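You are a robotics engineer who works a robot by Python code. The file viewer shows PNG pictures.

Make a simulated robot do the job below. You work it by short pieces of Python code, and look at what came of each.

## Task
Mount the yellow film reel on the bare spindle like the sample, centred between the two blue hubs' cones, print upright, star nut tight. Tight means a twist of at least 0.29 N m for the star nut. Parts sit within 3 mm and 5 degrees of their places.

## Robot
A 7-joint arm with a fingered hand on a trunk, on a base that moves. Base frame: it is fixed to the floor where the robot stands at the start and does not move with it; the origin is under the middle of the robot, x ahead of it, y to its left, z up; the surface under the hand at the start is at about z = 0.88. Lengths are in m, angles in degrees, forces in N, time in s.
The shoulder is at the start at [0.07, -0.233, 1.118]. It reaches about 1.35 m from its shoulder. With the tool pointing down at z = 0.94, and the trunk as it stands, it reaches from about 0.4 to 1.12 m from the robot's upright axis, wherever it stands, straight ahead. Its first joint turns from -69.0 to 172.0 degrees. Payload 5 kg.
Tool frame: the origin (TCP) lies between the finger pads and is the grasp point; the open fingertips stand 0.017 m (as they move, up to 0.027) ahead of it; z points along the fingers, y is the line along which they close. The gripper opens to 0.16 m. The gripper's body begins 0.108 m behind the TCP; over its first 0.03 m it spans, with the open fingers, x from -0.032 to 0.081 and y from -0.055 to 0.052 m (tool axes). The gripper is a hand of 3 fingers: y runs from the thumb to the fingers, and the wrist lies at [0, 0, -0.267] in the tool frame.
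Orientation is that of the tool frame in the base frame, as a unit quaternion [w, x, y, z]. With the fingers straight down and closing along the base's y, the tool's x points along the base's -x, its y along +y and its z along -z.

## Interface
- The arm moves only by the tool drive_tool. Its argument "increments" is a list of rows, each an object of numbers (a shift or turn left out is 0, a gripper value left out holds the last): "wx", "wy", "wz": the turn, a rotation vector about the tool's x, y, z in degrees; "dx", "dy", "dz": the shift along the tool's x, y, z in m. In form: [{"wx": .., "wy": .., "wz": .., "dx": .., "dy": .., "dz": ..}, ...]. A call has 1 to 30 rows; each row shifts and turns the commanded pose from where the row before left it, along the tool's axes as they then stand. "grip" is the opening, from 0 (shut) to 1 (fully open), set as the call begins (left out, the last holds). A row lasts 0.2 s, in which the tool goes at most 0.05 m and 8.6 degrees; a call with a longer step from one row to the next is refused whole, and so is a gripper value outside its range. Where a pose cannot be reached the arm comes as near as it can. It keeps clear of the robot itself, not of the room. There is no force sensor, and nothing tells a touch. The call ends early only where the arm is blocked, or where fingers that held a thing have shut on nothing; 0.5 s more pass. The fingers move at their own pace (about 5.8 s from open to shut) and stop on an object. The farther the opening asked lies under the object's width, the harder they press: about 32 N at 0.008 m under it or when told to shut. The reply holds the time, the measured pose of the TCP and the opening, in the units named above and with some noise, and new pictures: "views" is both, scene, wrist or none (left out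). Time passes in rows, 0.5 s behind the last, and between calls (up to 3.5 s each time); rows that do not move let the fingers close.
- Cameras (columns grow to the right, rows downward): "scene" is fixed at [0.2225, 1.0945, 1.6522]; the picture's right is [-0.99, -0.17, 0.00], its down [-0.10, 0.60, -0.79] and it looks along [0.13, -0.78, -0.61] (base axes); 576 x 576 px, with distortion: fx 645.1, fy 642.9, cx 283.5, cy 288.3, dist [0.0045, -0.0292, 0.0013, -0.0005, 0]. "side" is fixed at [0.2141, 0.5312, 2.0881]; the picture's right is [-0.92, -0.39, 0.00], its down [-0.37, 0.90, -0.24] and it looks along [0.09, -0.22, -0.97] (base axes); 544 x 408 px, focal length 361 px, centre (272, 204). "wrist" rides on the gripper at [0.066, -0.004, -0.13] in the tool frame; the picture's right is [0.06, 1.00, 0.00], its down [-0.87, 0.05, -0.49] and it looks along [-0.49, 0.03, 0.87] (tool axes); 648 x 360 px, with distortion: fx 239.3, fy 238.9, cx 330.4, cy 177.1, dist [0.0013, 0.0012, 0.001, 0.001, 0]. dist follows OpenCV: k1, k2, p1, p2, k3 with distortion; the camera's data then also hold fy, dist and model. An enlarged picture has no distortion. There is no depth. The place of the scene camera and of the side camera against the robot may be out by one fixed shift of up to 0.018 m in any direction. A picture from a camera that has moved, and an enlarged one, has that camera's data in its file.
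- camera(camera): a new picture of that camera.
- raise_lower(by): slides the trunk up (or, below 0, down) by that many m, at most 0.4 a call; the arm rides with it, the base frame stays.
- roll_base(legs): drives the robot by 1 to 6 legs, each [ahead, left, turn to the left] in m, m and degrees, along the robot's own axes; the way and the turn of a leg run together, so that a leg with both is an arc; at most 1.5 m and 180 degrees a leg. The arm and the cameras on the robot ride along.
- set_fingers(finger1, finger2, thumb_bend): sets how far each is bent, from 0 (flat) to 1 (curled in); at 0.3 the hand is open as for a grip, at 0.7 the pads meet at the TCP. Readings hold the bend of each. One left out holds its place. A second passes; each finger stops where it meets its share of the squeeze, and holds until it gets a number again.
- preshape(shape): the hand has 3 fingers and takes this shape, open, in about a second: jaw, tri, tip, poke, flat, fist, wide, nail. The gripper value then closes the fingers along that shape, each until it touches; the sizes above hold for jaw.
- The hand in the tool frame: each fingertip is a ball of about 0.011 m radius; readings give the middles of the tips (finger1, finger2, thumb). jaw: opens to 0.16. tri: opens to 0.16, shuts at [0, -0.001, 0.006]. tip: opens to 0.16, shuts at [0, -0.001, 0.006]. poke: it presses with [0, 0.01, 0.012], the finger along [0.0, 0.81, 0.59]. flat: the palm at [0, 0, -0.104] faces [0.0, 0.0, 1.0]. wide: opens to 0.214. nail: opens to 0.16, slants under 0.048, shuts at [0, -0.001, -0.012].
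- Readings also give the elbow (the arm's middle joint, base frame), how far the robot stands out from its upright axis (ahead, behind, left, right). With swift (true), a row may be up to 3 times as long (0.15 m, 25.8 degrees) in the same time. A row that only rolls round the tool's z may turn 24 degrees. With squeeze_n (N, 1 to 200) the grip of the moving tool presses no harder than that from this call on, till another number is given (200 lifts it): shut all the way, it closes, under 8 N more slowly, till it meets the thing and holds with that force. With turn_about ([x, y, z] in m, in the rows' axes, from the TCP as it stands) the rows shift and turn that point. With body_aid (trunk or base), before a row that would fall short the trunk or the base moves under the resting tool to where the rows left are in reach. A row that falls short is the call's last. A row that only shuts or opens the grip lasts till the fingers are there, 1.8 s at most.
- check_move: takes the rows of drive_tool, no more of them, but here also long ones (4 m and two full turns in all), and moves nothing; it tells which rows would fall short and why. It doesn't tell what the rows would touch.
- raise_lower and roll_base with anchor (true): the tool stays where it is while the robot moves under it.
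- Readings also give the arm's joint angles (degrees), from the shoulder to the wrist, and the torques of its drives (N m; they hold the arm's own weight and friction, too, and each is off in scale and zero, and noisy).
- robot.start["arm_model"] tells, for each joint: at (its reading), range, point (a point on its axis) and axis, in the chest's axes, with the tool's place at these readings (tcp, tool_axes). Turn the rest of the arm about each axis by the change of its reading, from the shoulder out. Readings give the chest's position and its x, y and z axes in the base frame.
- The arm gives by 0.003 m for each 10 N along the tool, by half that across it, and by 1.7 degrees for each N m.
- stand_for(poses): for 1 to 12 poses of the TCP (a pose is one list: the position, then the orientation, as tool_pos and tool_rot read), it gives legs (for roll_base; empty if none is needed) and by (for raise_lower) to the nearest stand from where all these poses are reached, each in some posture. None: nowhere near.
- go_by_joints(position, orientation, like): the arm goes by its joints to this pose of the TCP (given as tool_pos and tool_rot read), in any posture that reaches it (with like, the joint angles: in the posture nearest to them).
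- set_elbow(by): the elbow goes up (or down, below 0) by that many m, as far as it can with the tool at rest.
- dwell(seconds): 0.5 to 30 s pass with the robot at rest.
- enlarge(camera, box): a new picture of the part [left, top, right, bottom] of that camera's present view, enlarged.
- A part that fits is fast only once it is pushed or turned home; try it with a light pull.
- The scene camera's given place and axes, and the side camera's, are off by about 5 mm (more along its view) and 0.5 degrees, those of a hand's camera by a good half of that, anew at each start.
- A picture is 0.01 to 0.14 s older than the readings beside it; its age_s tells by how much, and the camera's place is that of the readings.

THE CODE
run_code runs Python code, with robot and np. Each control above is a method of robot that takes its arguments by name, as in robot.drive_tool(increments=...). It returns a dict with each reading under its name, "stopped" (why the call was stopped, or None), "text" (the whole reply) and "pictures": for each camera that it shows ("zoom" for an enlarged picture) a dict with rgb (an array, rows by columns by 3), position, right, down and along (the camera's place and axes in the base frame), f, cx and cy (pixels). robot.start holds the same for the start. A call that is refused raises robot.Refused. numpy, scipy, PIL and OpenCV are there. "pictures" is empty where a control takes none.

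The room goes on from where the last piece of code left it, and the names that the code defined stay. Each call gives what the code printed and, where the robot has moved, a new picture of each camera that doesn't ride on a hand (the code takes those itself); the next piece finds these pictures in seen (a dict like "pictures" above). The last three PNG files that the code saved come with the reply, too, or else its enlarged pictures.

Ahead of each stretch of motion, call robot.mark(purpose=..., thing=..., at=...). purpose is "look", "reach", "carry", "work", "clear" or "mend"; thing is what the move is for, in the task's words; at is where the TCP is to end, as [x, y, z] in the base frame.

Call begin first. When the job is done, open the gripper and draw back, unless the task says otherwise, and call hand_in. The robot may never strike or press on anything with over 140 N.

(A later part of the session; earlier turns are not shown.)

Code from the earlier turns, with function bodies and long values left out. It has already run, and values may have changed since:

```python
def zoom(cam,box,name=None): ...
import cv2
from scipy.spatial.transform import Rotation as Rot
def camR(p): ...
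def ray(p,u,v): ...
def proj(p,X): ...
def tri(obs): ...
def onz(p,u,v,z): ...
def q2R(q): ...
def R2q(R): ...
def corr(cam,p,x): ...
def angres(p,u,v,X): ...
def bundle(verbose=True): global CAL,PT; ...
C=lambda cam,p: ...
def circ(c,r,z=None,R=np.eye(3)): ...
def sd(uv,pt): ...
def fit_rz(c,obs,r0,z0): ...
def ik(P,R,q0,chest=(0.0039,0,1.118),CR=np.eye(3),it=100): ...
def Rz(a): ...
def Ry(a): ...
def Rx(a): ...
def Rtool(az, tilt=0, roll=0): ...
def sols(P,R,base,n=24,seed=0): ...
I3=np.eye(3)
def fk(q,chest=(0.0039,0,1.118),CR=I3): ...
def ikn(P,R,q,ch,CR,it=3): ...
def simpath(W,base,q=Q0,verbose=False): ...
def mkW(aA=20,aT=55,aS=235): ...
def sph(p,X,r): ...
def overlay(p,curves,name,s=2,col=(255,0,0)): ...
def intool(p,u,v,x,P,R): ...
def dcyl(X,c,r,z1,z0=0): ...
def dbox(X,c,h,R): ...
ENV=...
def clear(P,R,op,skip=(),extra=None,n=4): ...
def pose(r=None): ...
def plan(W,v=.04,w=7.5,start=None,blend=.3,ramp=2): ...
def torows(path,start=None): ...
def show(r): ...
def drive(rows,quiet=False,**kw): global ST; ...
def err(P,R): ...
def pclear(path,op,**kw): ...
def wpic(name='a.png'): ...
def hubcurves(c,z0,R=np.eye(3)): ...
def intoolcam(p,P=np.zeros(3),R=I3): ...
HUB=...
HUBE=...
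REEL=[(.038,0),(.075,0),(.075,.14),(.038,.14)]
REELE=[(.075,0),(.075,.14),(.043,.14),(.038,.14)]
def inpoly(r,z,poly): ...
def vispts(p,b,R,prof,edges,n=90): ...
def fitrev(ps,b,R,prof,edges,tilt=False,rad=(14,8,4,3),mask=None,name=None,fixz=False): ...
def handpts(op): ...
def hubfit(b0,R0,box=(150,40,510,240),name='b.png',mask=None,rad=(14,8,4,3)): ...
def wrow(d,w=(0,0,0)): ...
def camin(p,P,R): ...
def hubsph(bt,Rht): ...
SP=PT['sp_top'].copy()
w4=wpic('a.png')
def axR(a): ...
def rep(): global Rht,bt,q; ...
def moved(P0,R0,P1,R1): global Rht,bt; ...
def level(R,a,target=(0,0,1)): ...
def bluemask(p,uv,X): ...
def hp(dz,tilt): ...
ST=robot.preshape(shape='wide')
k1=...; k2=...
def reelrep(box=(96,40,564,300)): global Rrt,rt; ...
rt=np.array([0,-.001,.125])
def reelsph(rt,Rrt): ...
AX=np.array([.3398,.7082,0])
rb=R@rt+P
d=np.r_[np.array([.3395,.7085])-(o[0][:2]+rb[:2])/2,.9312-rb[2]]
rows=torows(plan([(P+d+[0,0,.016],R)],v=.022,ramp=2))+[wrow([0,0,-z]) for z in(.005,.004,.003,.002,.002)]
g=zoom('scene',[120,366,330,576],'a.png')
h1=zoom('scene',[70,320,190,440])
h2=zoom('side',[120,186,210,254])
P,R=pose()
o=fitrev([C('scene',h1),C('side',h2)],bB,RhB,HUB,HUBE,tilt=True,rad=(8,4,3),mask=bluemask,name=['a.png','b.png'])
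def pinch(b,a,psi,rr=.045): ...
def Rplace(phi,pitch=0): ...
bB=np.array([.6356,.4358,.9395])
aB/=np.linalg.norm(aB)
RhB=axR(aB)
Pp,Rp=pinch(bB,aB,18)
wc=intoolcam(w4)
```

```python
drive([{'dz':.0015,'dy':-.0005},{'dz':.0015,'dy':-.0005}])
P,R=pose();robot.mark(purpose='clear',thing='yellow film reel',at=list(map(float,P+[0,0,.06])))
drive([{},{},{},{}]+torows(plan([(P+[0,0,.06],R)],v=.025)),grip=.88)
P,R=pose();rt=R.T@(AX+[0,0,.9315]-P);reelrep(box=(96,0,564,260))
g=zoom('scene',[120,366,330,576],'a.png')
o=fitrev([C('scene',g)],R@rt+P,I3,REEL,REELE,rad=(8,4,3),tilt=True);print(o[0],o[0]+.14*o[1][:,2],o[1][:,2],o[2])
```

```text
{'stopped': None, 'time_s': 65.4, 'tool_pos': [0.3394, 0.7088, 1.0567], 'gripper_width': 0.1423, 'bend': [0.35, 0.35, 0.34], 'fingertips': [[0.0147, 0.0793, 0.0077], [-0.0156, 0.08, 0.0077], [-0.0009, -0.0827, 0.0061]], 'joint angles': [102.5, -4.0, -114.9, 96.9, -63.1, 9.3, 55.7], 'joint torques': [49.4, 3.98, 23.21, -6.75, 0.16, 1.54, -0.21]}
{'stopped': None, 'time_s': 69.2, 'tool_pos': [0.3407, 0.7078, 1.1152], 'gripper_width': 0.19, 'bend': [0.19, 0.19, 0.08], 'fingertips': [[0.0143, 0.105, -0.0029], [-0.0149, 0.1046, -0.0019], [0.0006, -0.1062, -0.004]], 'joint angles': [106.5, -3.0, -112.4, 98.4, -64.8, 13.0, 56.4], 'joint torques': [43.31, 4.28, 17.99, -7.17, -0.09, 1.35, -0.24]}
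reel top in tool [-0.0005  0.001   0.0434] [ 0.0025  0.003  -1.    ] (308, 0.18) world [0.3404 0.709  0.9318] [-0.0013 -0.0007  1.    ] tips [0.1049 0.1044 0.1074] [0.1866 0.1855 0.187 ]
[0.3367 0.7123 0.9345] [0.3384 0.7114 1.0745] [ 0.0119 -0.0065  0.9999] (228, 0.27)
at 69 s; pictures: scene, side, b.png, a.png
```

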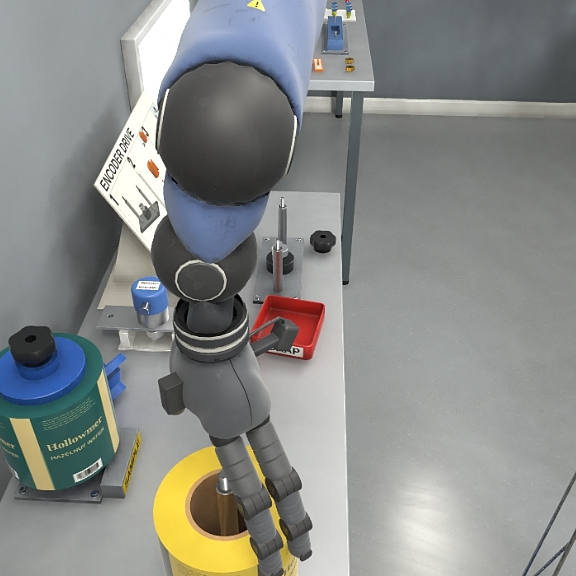

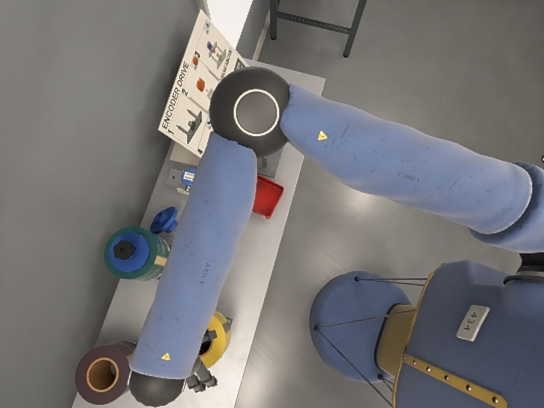

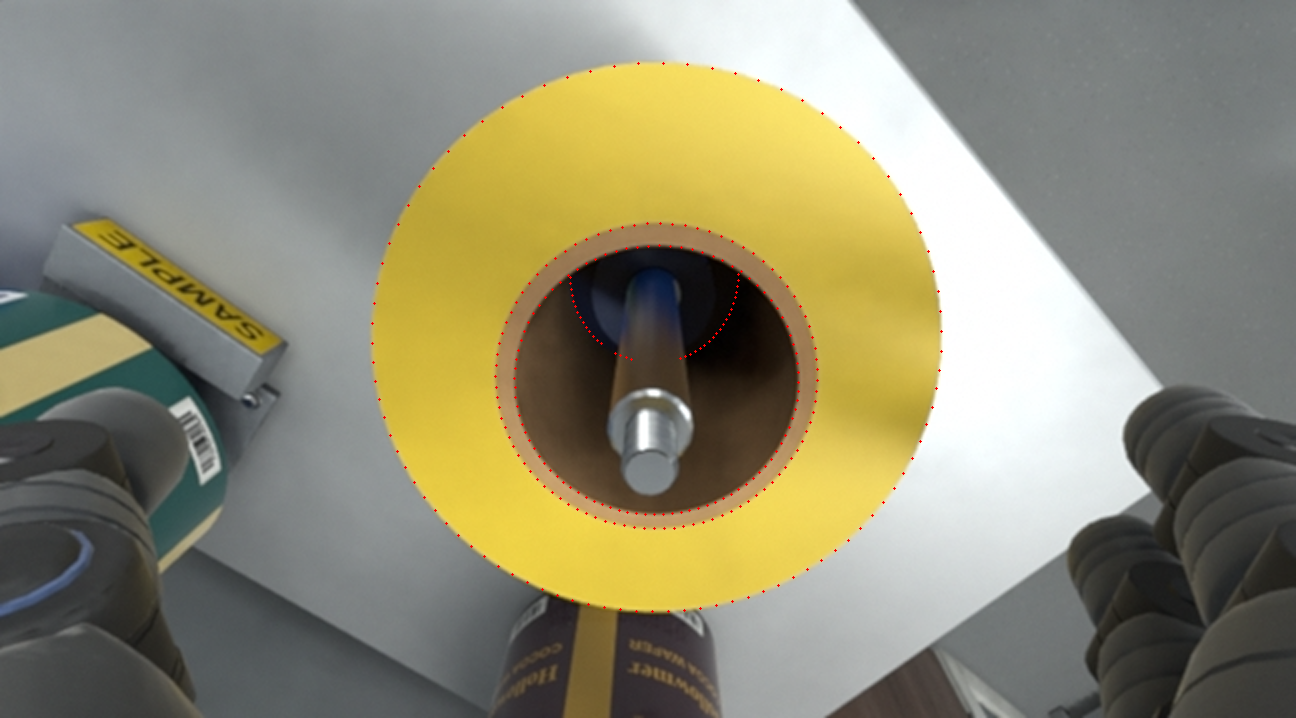

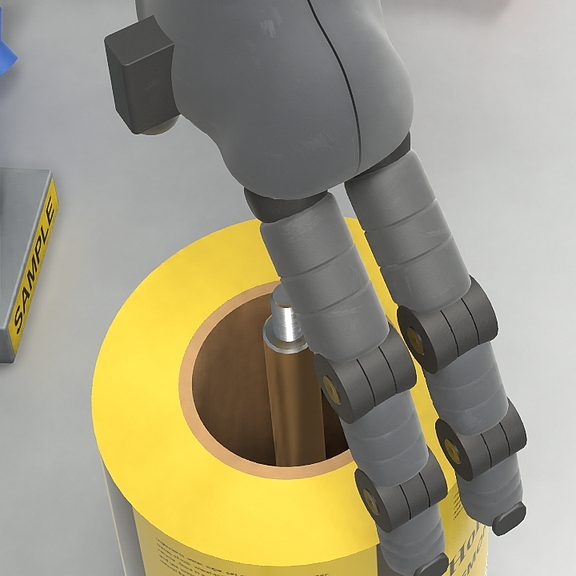

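```python
def handpts(op):
    P=[]
    y3=np.interp(op,[0,.096,.127,.16,.214],[.026,.065,.078,.081,.1]);y2=np.interp(op,[0,.096,.127,.16,.214],[.06,.071,.074,.068,.075])
    for x,s in((.015,1),(-.015,1),(0,-1)):
        K=np.array([[x,s*.035,-.112],[x,s*y2,-.062],[x,s*y3,-.023],[x,s*(op/2+.011),.0065 if s>0 else .005]])
        for i,(ra,rb) in enumerate(((.016,.016),(.016,.013),(.0145,.0115))):
            P.append(np.r_[K[i],ra]);P.append(np.r_[(K[i]+K[i+1])/2,rb])
        P.append(np.r_[K[3],.011])
    for x in(-.025,0,.025):
        for y in(-.04,0,.045):
            for z in(-.114,-.135,-.157):P.append([x,y,z,.012])
    for z in(-.18,-.21):P.append([0,0,z,.04])
    P+= [[0,0,-.267,.06],[0,0,-.36,.065],[.075,-.004,-.14,.021],[.05,0,-.14,.016],[-.04,0,-.135,.012],[-.04,0,-.15,.012]]
    return np.array(P)
P,R=pose();Pp1=Pp-Rp[:,2]*.055
robot.mark(purpose='reach',thing='upper blue hub',at=list(map(float,Pp)))
path=plan([(P+[0,-.03,.055],R),([.42,.47,1.13],Rot.from_matrix([R,Rp,Rp]).mean().as_matrix()),(Pp-Rp[:,2]*.13,Rp),(Pp1,Rp)],v=.03,blend=.2);rows=torows(path)
n=len(rows);print(n,pclear(path[:n//2],.19),pclear(path[:n//2],.12),pclear(path[n//2:],.14),pclear(path[n//2:],.04),sep='\n')
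ck=robot.check_move(increments=rows+[{'dz':.055}])['text'];print(ck)
if 'every row' in ck and min(pclear(path[:n//2],.19)[0][1],pclear(path,.13)[0][1],pclear(path[n//2:],.04)[0][1])>.012:
    drive(rows,grip=.19);err(Pp1,Rp);P,R=pose()
    bt,Rht,q=hubfit(R.T@(bB-P),R.T@RhB,box=(186,10,510,190));print(bt,Rht[:,2],q,'world',R@bt+P,R@Rht[:,2]);wpic()
```

```text
18
[('reel', 0.0334), ('spindle', 0.0346), ('sample', 0.1064), ('table', 0.1993), ('wall', 0.2034)]
[('spindle', 0.0256), ('reel', 0.0324), ('sample', 0.1125), ('brown', 0.2006), ('table', 0.2117)]
[('label', 0.0456), ('table', 0.0483), ('sample', 0.067), ('hubB', 0.0762), ('spl', 0.0776)]
[('hubB', 0.0423), ('sample', 0.0528), ('label', 0.0711), ('table', 0.0812), ('enc', 0.0848)]
every row is in reach
fingertips at the last pose, as now bent (base frame): [[0.507, 0.449, 0.893], [0.512, 0.478, 0.899], [0.658, 0.41, 1.036]]
{'stopped': None, 'time_s': 73.7, 'tool_pos': [0.5478, 0.4336, 1.0027], 'gripper_width': 0.0391, 'bend': [0.6, 0.6, 0.6], 'fingertips': [[0.0157, 0.0303, 0.0056], [-0.0148, 0.0307, 0.0056], [-0.0006, -0.0309, 0.0047]], 'joint angles': [95.2, 24.9, -125.8, 109.1, -40.5, -48.1, -3.9], 'joint torques': [45.09, 0.31, 17.39, -1.99, 0.52, -0.23, -0.31]}
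err mm [-0.2  0.8  0.3] deg [0.08 0.09 0.29]
[ 0.0027 -0.0213  0.1017] [-0.0042  1.      0.0085] (235, 0.48) world [0.633  0.4338 0.943 ] [-0.7042  0.2601 -0.6606]
at 74 s; pictures: scene, side, b.png, a.png
```

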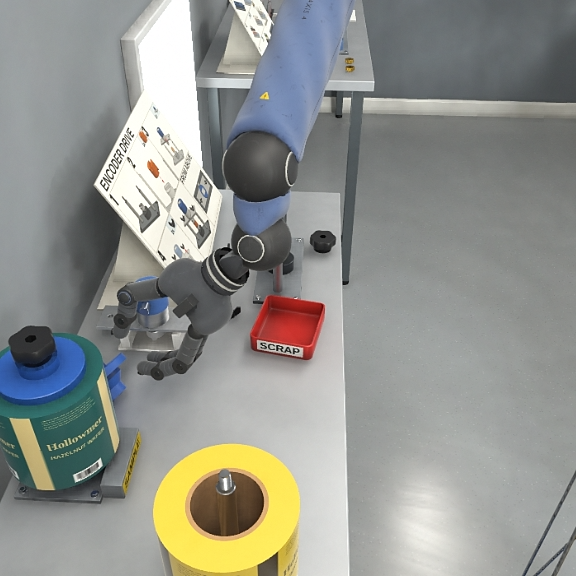

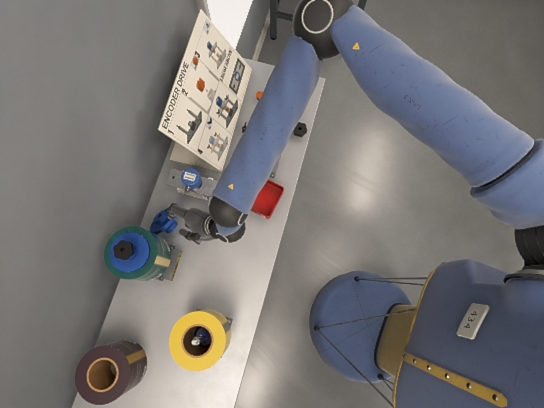

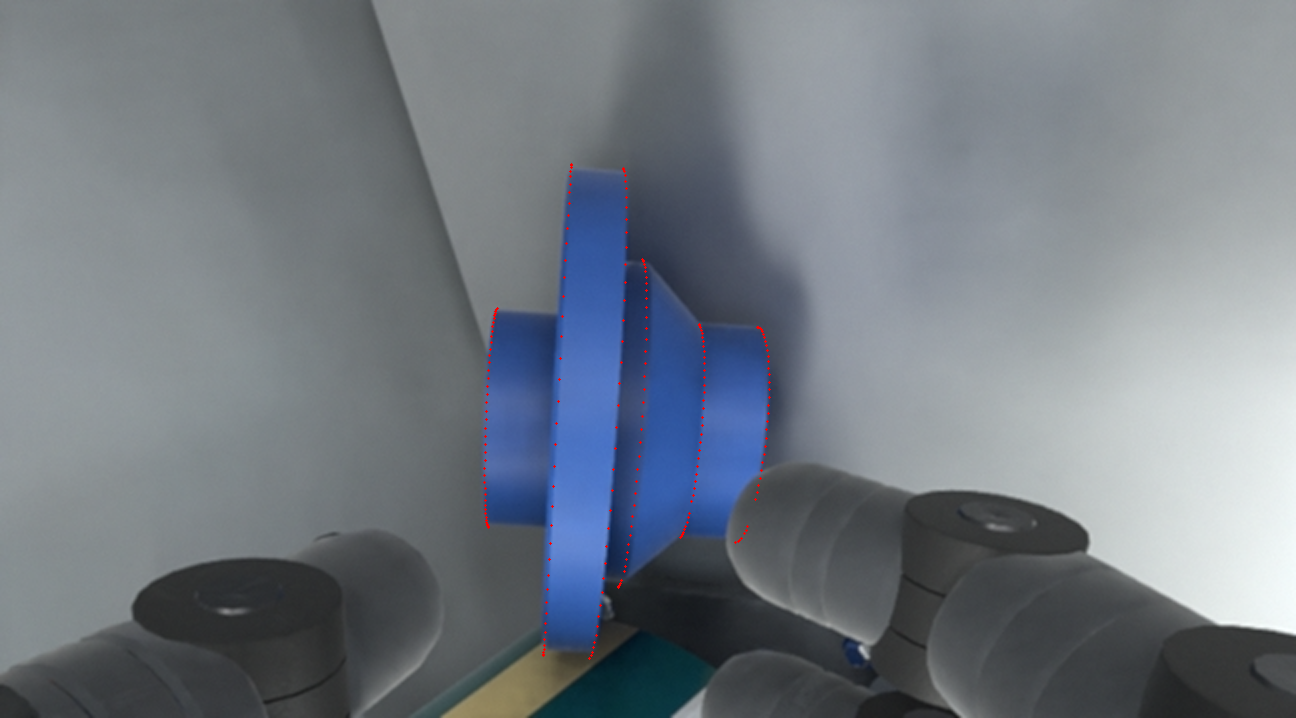

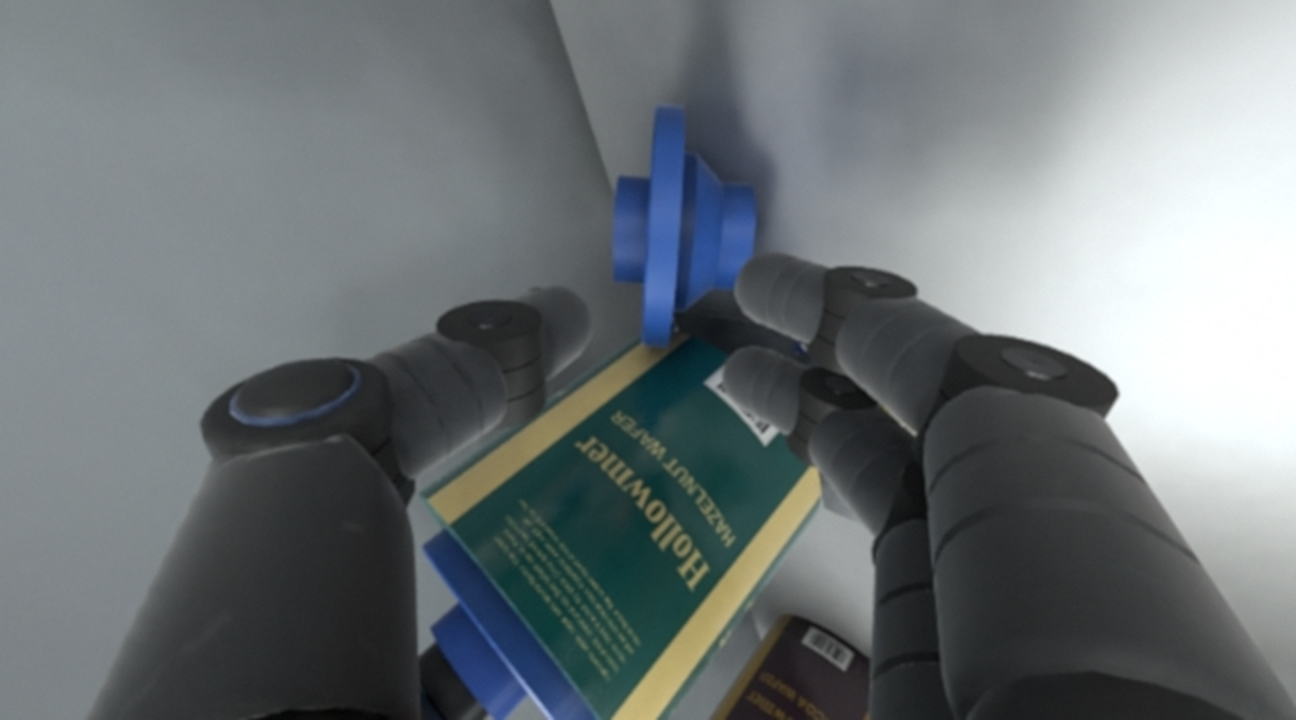

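```python
vispts0=vispts
def vispts(p,b,R,prof,edges,n=90):
    X,T=vispts0(p,b,R,prof,edges,n);X=[X];T=[T];o=R.T@(np.array(p['position'])-b);ro=np.hypot(o[0],o[1]);t0=np.arctan2(o[1],o[0])
    for (r1,h1),(r2,h2) in zip(prof[:-1],prof[1:]):
        if abs(h2-h1)<.004 or r1==0: continue
        k=(r2-r1)/(h2-h1);c=(r1+k*(o[2]-h1))/ro
        if abs(c)>=1:continue
        for th in(t0+np.arccos(c),t0-np.arccos(c)):
            s=np.linspace(.15,.85,14);r=r1+(r2-r1)*s;x=np.c_[r*np.cos(th),r*np.sin(th),h1+(h2-h1)*s];d=o-x;d/=np.linalg.norm(d,axis=1)[:,None]
            S=x[:,None]+d[:,None]*np.arange(.002,.2,.001)[None,:,None];ok=~inpoly(np.hypot(S[...,0],S[...,1]),S[...,2],prof).any(1)
            t=x[-1]-x[0];X.append(x[ok]);T.append(np.tile(t/np.linalg.norm(t),(ok.sum(),1)))
    return np.concatenate(X),np.concatenate(T)
bt,Rht,q=hubfit(bt+[-.001,0,.0035],Rht,box=(186,10,510,190));P,R=pose();print(bt,Rht[:,2],q,'world',R@bt+P,R@Rht[:,2])
fm=bt+Rht[:,2]*.02;d=fm-np.array([0,-.0003,.0056+.044]);print(d)
Pn=P+R@d;drive(torows(plan([(Pn,R)],v=.016)),grip=.14);moved(P,R,Pn,R);rep();g=zoom('scene',[70,290,210,430],'a.png')
```

```text
[ 0.002  -0.0206  0.1052] [ 0.0016  1.     -0.0025] (371, 0.49) world [0.6349 0.4349 0.9403] [-0.7126  0.2537 -0.6541]
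[ 0.002  -0.0003  0.0555]
{'stopped': None, 'time_s': 75.2, 'tool_pos': [0.5863, 0.435, 0.9628], 'gripper_width': 0.0301, 'bend': [0.62, 0.63, 0.63], 'fingertips': [[0.0158, 0.0263, 0.0059], [-0.0147, 0.0258, 0.0055], [0.0005, -0.0276, 0.0053]], 'joint angles': [90.5, 24.8, -123.9, 102.0, -35.4, -46.5, -11.9], 'joint torques': [46.23, 1.03, 17.71, -1.83, 0.84, -0.26, -0.28]}
hub in tool [-0.0007 -0.0193  0.0507] axis [ 0.0052  1.     -0.0069] (338, 0.48) world [0.6352 0.4349 0.9393] [-0.7161  0.2498 -0.6518]
tips r,h [0.0474 0.0471 0.0455] [ 0.046   0.0454 -0.0079]
at 75 s; pictures: scene, side, b.png, a.png
```

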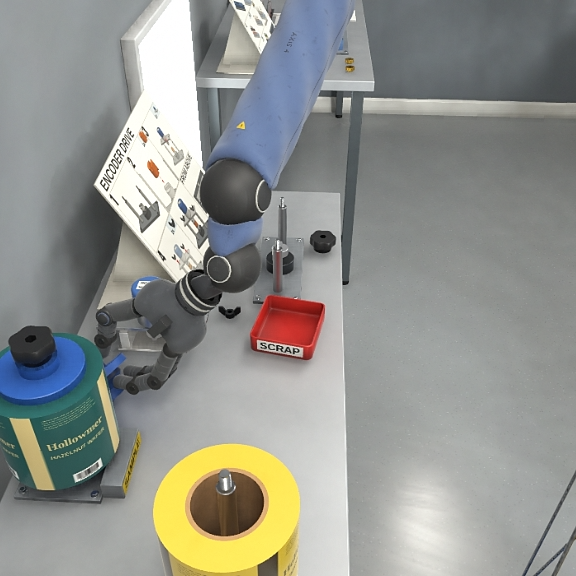

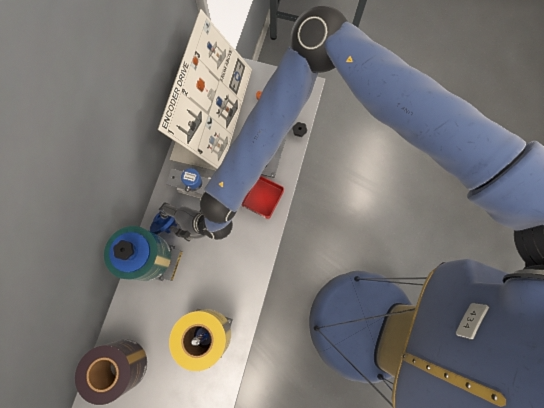

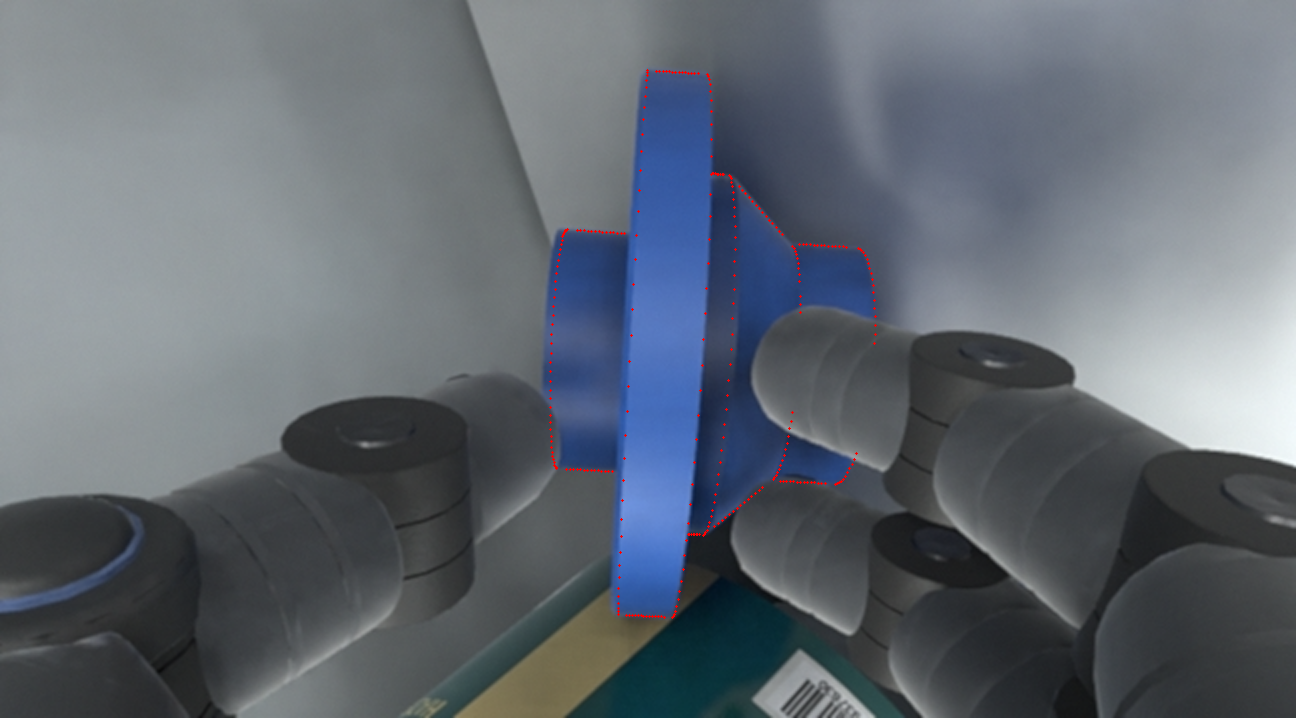

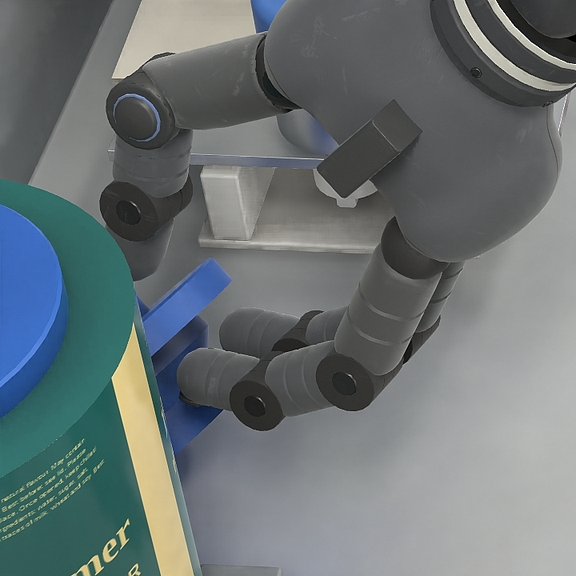

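```python
drive([{'dz':.001,'dy':.0008},{},{},{},{},{},{}],grip=0,squeeze_n=200);rep()
robot.mark(purpose='carry',thing='upper blue hub',at=[.335,.657,1.11])
if q[1]<.8 and Rht[1,2]>.98:
    drive([wrow([-.001,-.002,.003]),wrow([-.004,-.005,.005]),wrow([-.004,-.003,.004])]);rep()
g=zoom('scene',[70,290,210,430],'a.png')
```

```text
{'stopped': None, 'time_s': 77.1, 'tool_pos': [0.5869, 0.4364, 0.9609], 'gripper_width': 0.008, 'bend': [0.68, 0.68, 0.68], 'fingertips': [[0.0157, 0.0141, 0.0068], [-0.016, 0.0146, 0.0064], [-0.0002, -0.0149, 0.0051]], 'joint angles': [90.4, 24.8, -123.9, 101.8, -35.3, -46.3, -12.1], 'joint torques': [46.84, 0.62, 19.23, -3.57, 0.54, -0.5, -0.05]}
hub in tool [-0.0001 -0.0221  0.049 ] axis [0.0016 0.9998 0.022 ] (299, 0.8) world [0.6364 0.4348 0.9401] [-0.6974  0.2566 -0.6691]
tips r,h [0.0458 0.0463 0.0441] [0.0353 0.0357 0.0062]
at 77 s; pictures: scene, side, b.png, a.png
```

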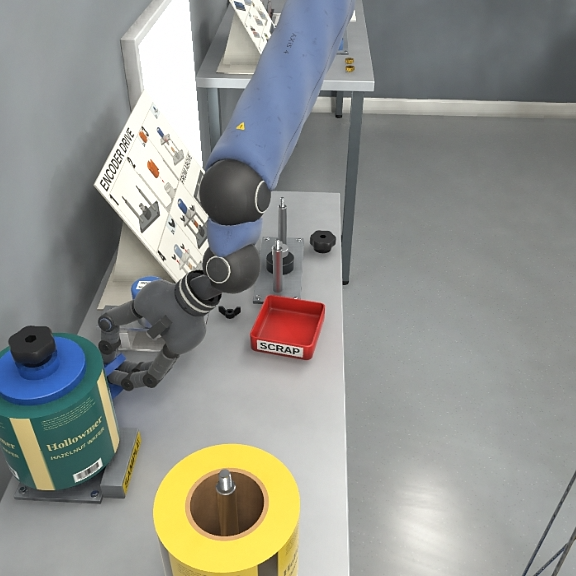

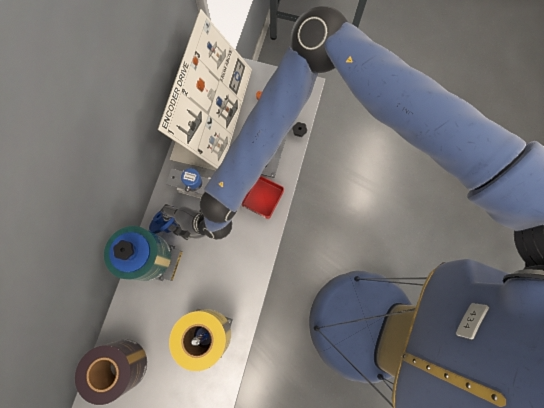

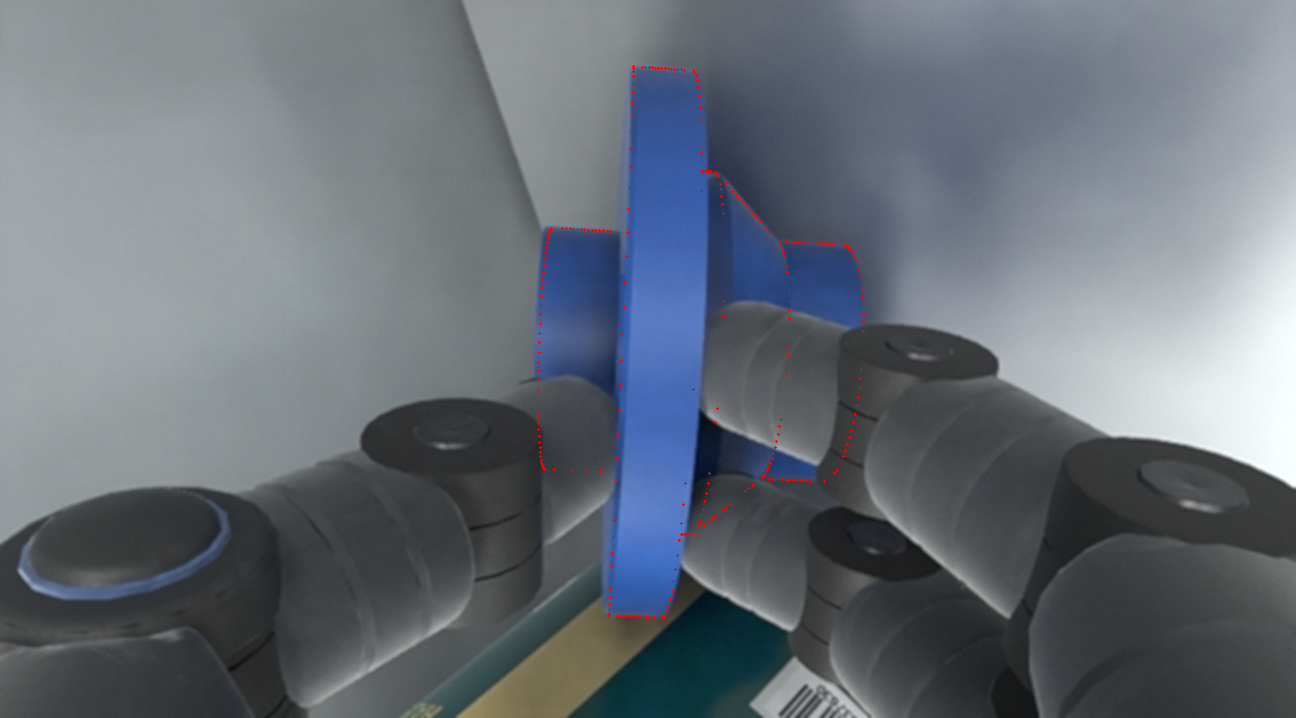

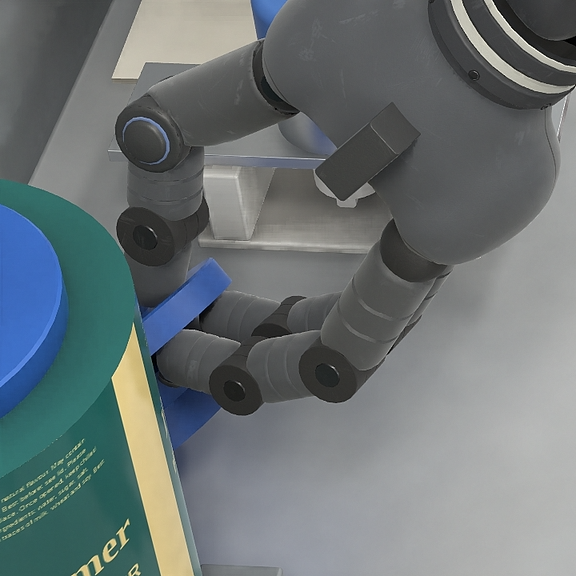

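```python
FM=np.zeros((360,648),np.uint8)
for poly in([(0,480),(350,380),(590,365),(612,400),(612,500),(540,560),(540,720),(0,720)],[(712,305),(750,290),(1296,350),(1296,720),(800,720),(690,570),(702,480),(760,465),(715,425)]):
    cv2.fillPoly(FM,[(np.array(poly)/2).astype(np.int32)],1)
HUBE2=[(.025,.06),(.0375,.032),(.055,.026),(.054,.014),(.025,0)]
def rep2():
    global bt,Rht,q
    f=zoom('wrist',[150,40,510,240]);mk=lambda p,uv,X:FM[np.clip(uv[:,1].astype(int),0,359),np.clip(uv[:,0].astype(int),0,647)]==0
    bt,Rht,q=fitrev([intoolcam(f)],bt,Rht,HUB,HUBE2,tilt=True,rad=(12,8,5,3,3),name=['b.png'],mask=mk);P,R=pose()
    t_=(np.array(ST['fingertips'])-bt)@Rht
    print('hub in tool',bt,'axis',Rht[:,2],q,'world nose',R@(bt+.06*Rht[:,2])+P,R@Rht[:,2],'tips r,h',np.hypot(t_[:,0],t_[:,1]),t_[:,2])
rep2()
drive([wrow([-.001,-.002,.003]),wrow([-.005,-.006,.005]),wrow([-.006,-.004,.004])]);rep2()
g=zoom('scene',[70,290,210,430],'a.png')
```

```text
hub in tool [-0.0001 -0.022   0.049 ] axis [-0.0116  0.9992  0.0382] (237, 0.47) world nose [0.5953 0.451  0.8994] [-0.6841  0.2706 -0.6773] tips r,h [0.0464 0.0466 0.0441] [0.0343 0.0352 0.0055]
{'stopped': None, 'time_s': 78.2, 'tool_pos': [0.5757, 0.4237, 0.9733], 'gripper_width': 0.0077, 'bend': [0.68, 0.68, 0.68], 'fingertips': [[0.0157, 0.0141, 0.0068], [-0.016, 0.0146, 0.0064], [-0.0006, -0.0143, 0.004]], 'joint angles': [91.3, 26.5, -123.8, 104.5, -36.3, -47.1, -11.6], 'joint torques': [47.14, -0.68, 20.68, -2.43, 1.03, -0.72, -0.08]}
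hub in tool [ 0.0007 -0.0233  0.0475] axis [-0.0099  0.9967  0.0805] (234, 0.28) world nose [0.5859 0.4372 0.9118] [-0.6516  0.2716 -0.7083] tips r,h [0.0462 0.0469 0.0441] [0.0339 0.0347 0.0055]
at 78 s; pictures: scene, side, b.png, a.png
```

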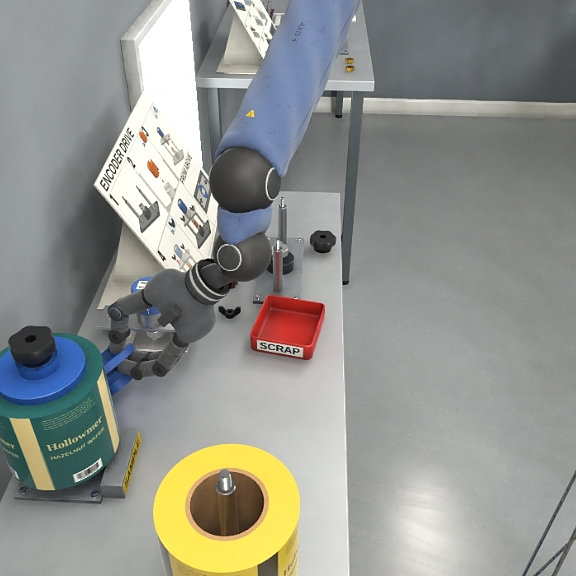

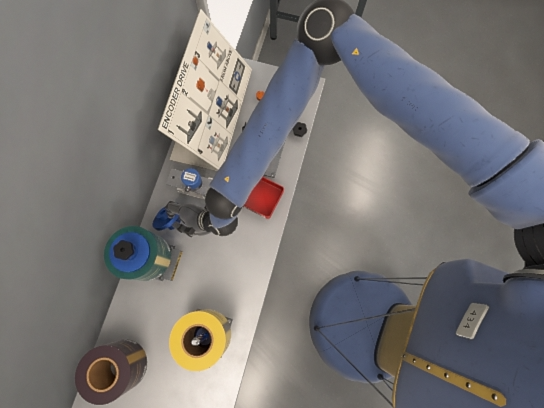

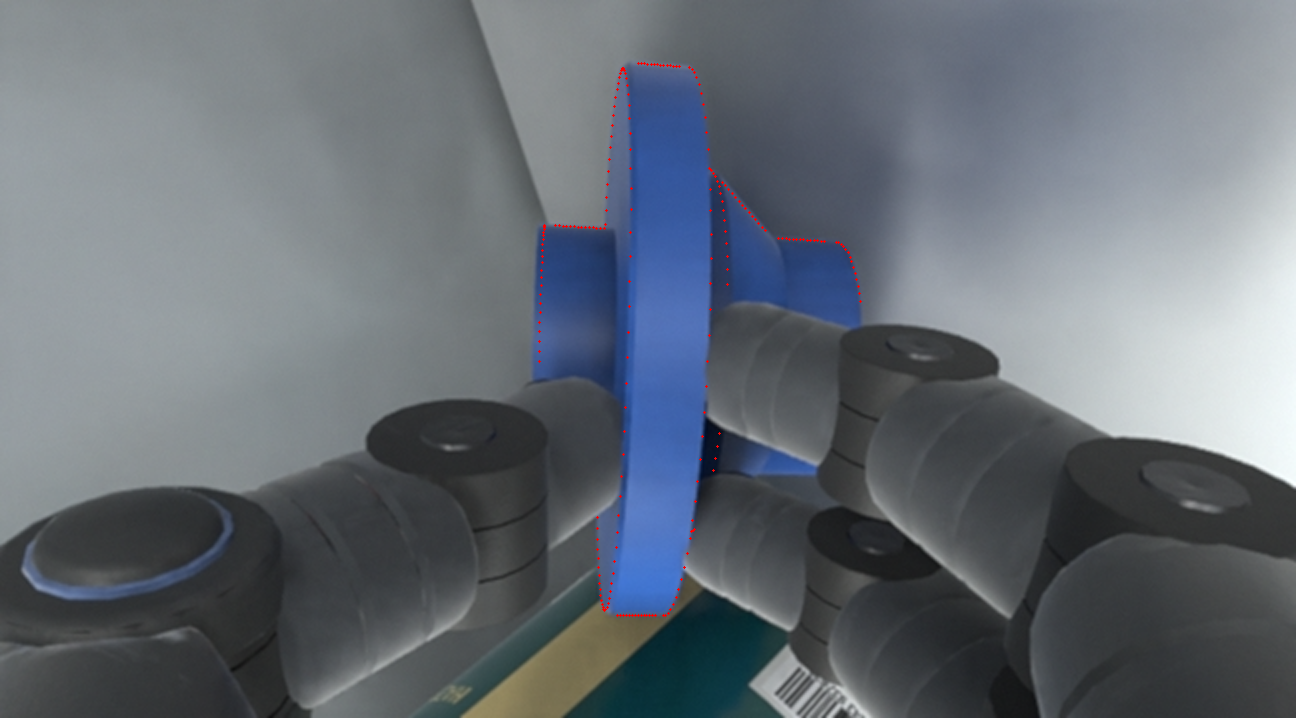

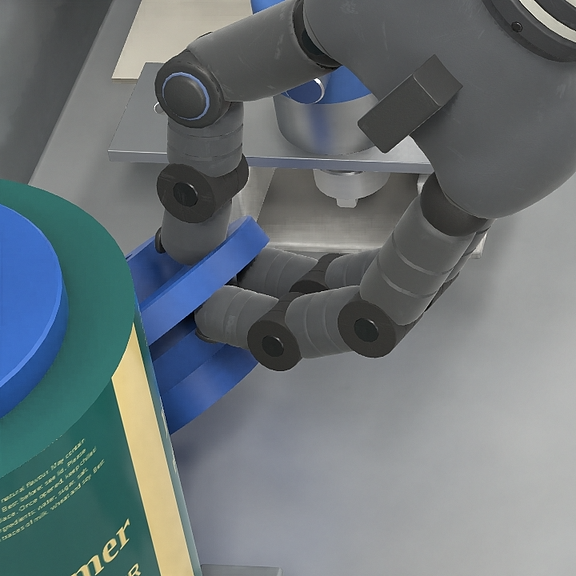

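```python
del ENV['hubB']
P,R=pose();Rq=level(Rplace(85),Rht[:,2],(0,0,-1));Pq=AX+[0,0,1.135]-Rq@(bt+.06*Rht[:,2])
W1=[([.52,.41,.985],R),([.43,.42,.99],Rplace(55,32))]
W2=[([.37,.49,1.14],Rplace(80,12)),(Pq+[0,-.05,.015],Rq),(Pq,Rq)]
p1=plan(W1,v=.025,w=6,blend=.15);p2=plan(W2,v=.03,w=6,blend=.15,start=p1[-1])
print(len(p1),len(p2),pclear(p1+p2,.008,extra=hubsph(bt,Rht)))
ck=robot.check_move(increments=torows(p1+p2)[:29]+[{'dy':.06}])['text'];print(ck)
print(simpath([('a',)+w for w in W1+W2],(-.301,.483,0,1.498),ST['joint angles'],verbose=True))
if 'every row' in ck:
    drive(torows(p1));rep2();g=zoom('scene',[130,250,330,450],'a.png')
```

```text
16 15 [('sample', 0.016), ('table', 0.0161), ('spindle', 0.0185), ('label', 0.0311), ('enc', 0.0321)]
every row is in reach
fingertips at the last pose, as now bent (base frame): [[0.349, 0.633, 1.107], [0.319, 0.635, 1.106], [0.334, 0.635, 1.135]]
a 25 [  89.   31. -120.  111.  -39.  -52.  -12.] [ 0.27 -0.01  1.47] [0.34 0.35 1.26]
a 11 [  89.   46. -136.  115.   15.  -15. -103.] [ 0.18 -0.14  1.47] [0.27 0.16 1.18]
a 16 [  88.   51. -126.  117.   16.   15. -112.] [ 0.15 -0.17  1.47] [0.29 0.15 1.22]
a 26 [  82.   44. -117.  118.   18.   11. -112.] [ 0.2  -0.11  1.42] [0.29 0.25 1.23]
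a 27 [  78.   39. -114.  116.   17.    8. -113.] [ 0.22 -0.07  1.39] [0.29 0.3  1.21]
[24.9872 10.6217 15.663  25.6557 26.9054]
{'stopped': None, 'time_s': 81.8, 'tool_pos': [0.4293, 0.4202, 0.9895], 'gripper_width': 0.0078, 'bend': [0.68, 0.69, 0.68], 'fingertips': [[0.0157, 0.0141, 0.0068], [-0.0148, 0.0141, 0.0054], [-0.0005, -0.0146, 0.0041]], 'joint angles': [81.4, 50.8, -123.9, 116.1, 6.8, -15.8, -106.9], 'joint torques': [37.61, 3.48, 20.19, 2.98, 2.77, 2.07, -0.21]}
hub in tool [ 0.0002 -0.0239  0.0465] axis [-0.017   0.9955  0.093 ] (227, 0.26) world nose [0.4433 0.4412 0.9315] [-0.2676 -0.3604 -0.8936] tips r,h [0.046  0.0468 0.0431] [0.0338 0.0342 0.0053]
at 82 s; pictures: scene, side, b.png, a.png
```

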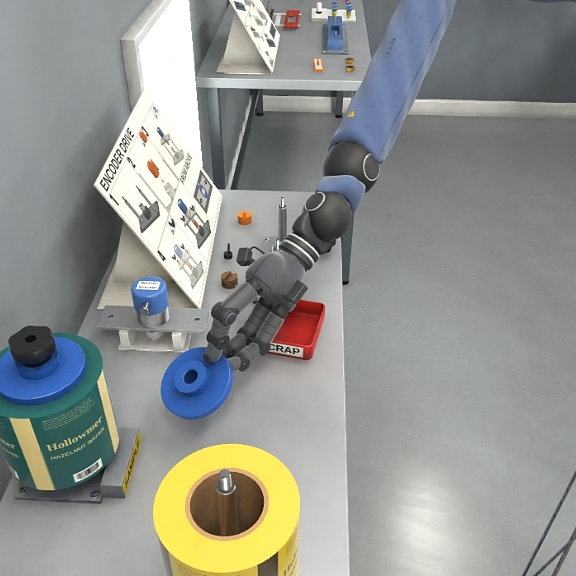

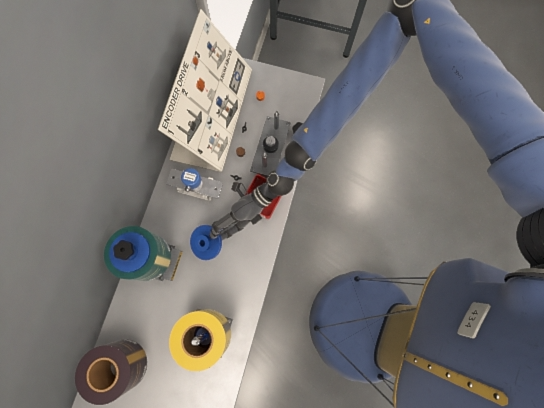

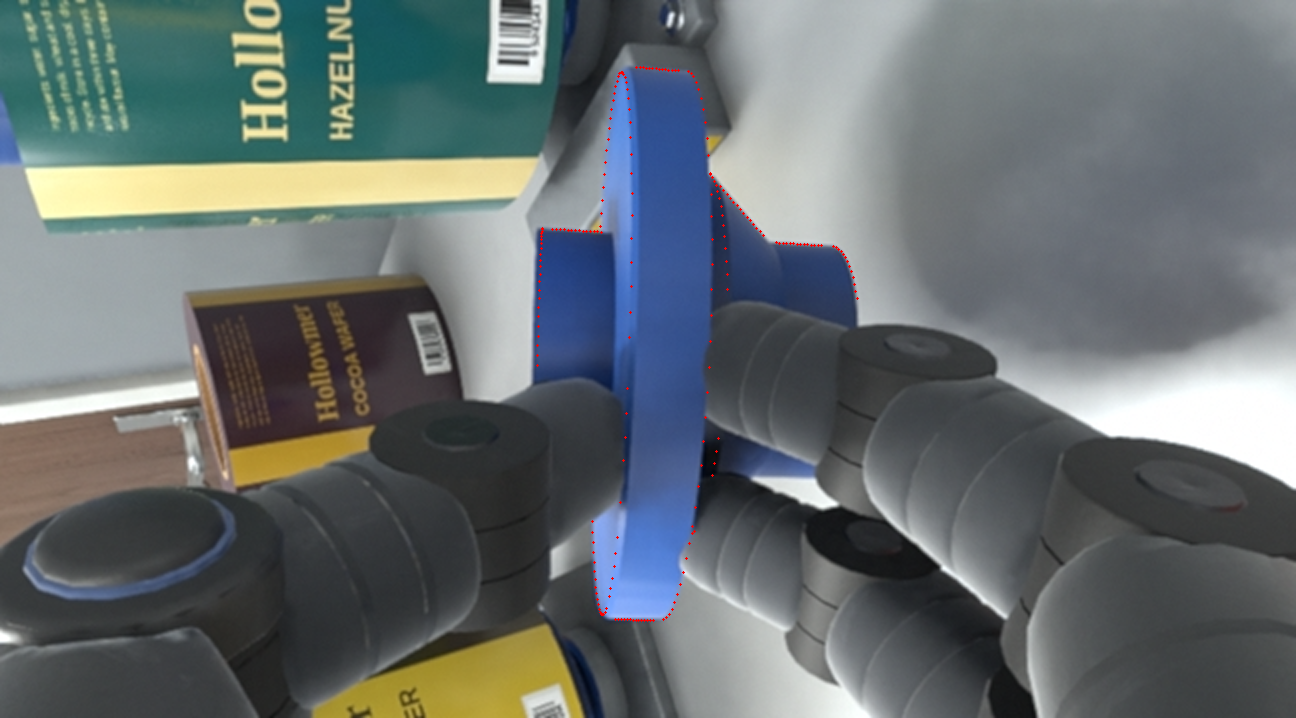

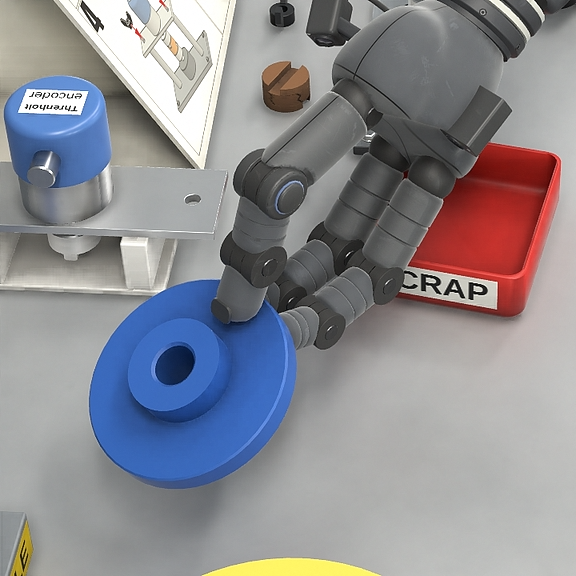

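```python
Rq=level(Rplace(85),Rht[:,2],(0,0,-1));Pq=np.r_[SP[:2],1.13]-Rq@(bt+.06*Rht[:,2])
p2=plan([([.37,.49,1.14],Rplace(80,12)),(Pq+[0,-.04,.02],Rq),(Pq,Rq)],v=.03,w=6,blend=.15);pc=pclear(p2,.008,extra=hubsph(bt,Rht));print(pc)
ck=robot.check_move(increments=torows(p2))['text'];print(ck)
def topfit():
    P,R=pose();global k1,k2
    k1=zoom('scene',[130,380,320,570]);k2=zoom('side',[144,300,244,375])
    o=fitrev([C('scene',k1),C('side',k2)],R@bt+P,R@Rht,HUB,HUBE2+[(.0119,0),(.025,.014)],rad=(10,6,4,3),tilt=True,mask=bluemask,name=['a.png','c.png'])
    print('fixed cams: boss',o[0],'nose',o[0]+.06*o[1][:,2],'axis',o[1][:,2],o[2],'spindle',SP);return o
if 'every row' in ck and pc[0][1]>.008:
    drive(torows(p2));err(Pq,Rq);rep2();o=topfit()
```

```text
[('spindle', 0.0141), ('reel', 0.0441), ('table', 0.0472), ('label', 0.0494), ('tray', 0.0585)]
every row is in reach
fingertips at the last pose, as now bent (base frame): [[0.351, 0.665, 1.155], [0.321, 0.666, 1.156], [0.336, 0.666, 1.184]]
{'stopped': None, 'time_s': 85.2, 'tool_pos': [0.3363, 0.6592, 1.1712], 'gripper_width': 0.0079, 'bend': [0.68, 0.69, 0.68], 'fingertips': [[0.0152, 0.0152, 0.0055], [-0.0155, 0.0138, 0.0047], [-0.0005, -0.0146, 0.0041]], 'joint angles': [80.3, 37.8, -116.5, 116.6, 17.9, 6.5, -113.0], 'joint torques': [40.17, 2.05, 22.58, 3.2, 3.52, 2.66, -0.21]}
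err mm [ 0.1 -0.2  0.6] deg [-0.05  0.18  0.04]
hub in tool [ 0.0002 -0.0238  0.0434] axis [-0.0141  0.9961  0.0872] (226, 0.48) world nose [0.3401 0.7041 1.1308] [-0.0007 -0.0069 -1.    ] tips r,h [0.044  0.0445 0.0399] [0.0353 0.0343 0.0057]
fixed cams: boss [0.3391 0.7108 1.193 ] nose [0.3388 0.7105 1.133 ] axis [-0.0049 -0.0065 -1.    ] (726, 0.55) spindle [0.3402 0.7078 1.118 ]
at 85 s; pictures: scene, side, b.png, a.png, c.png
```

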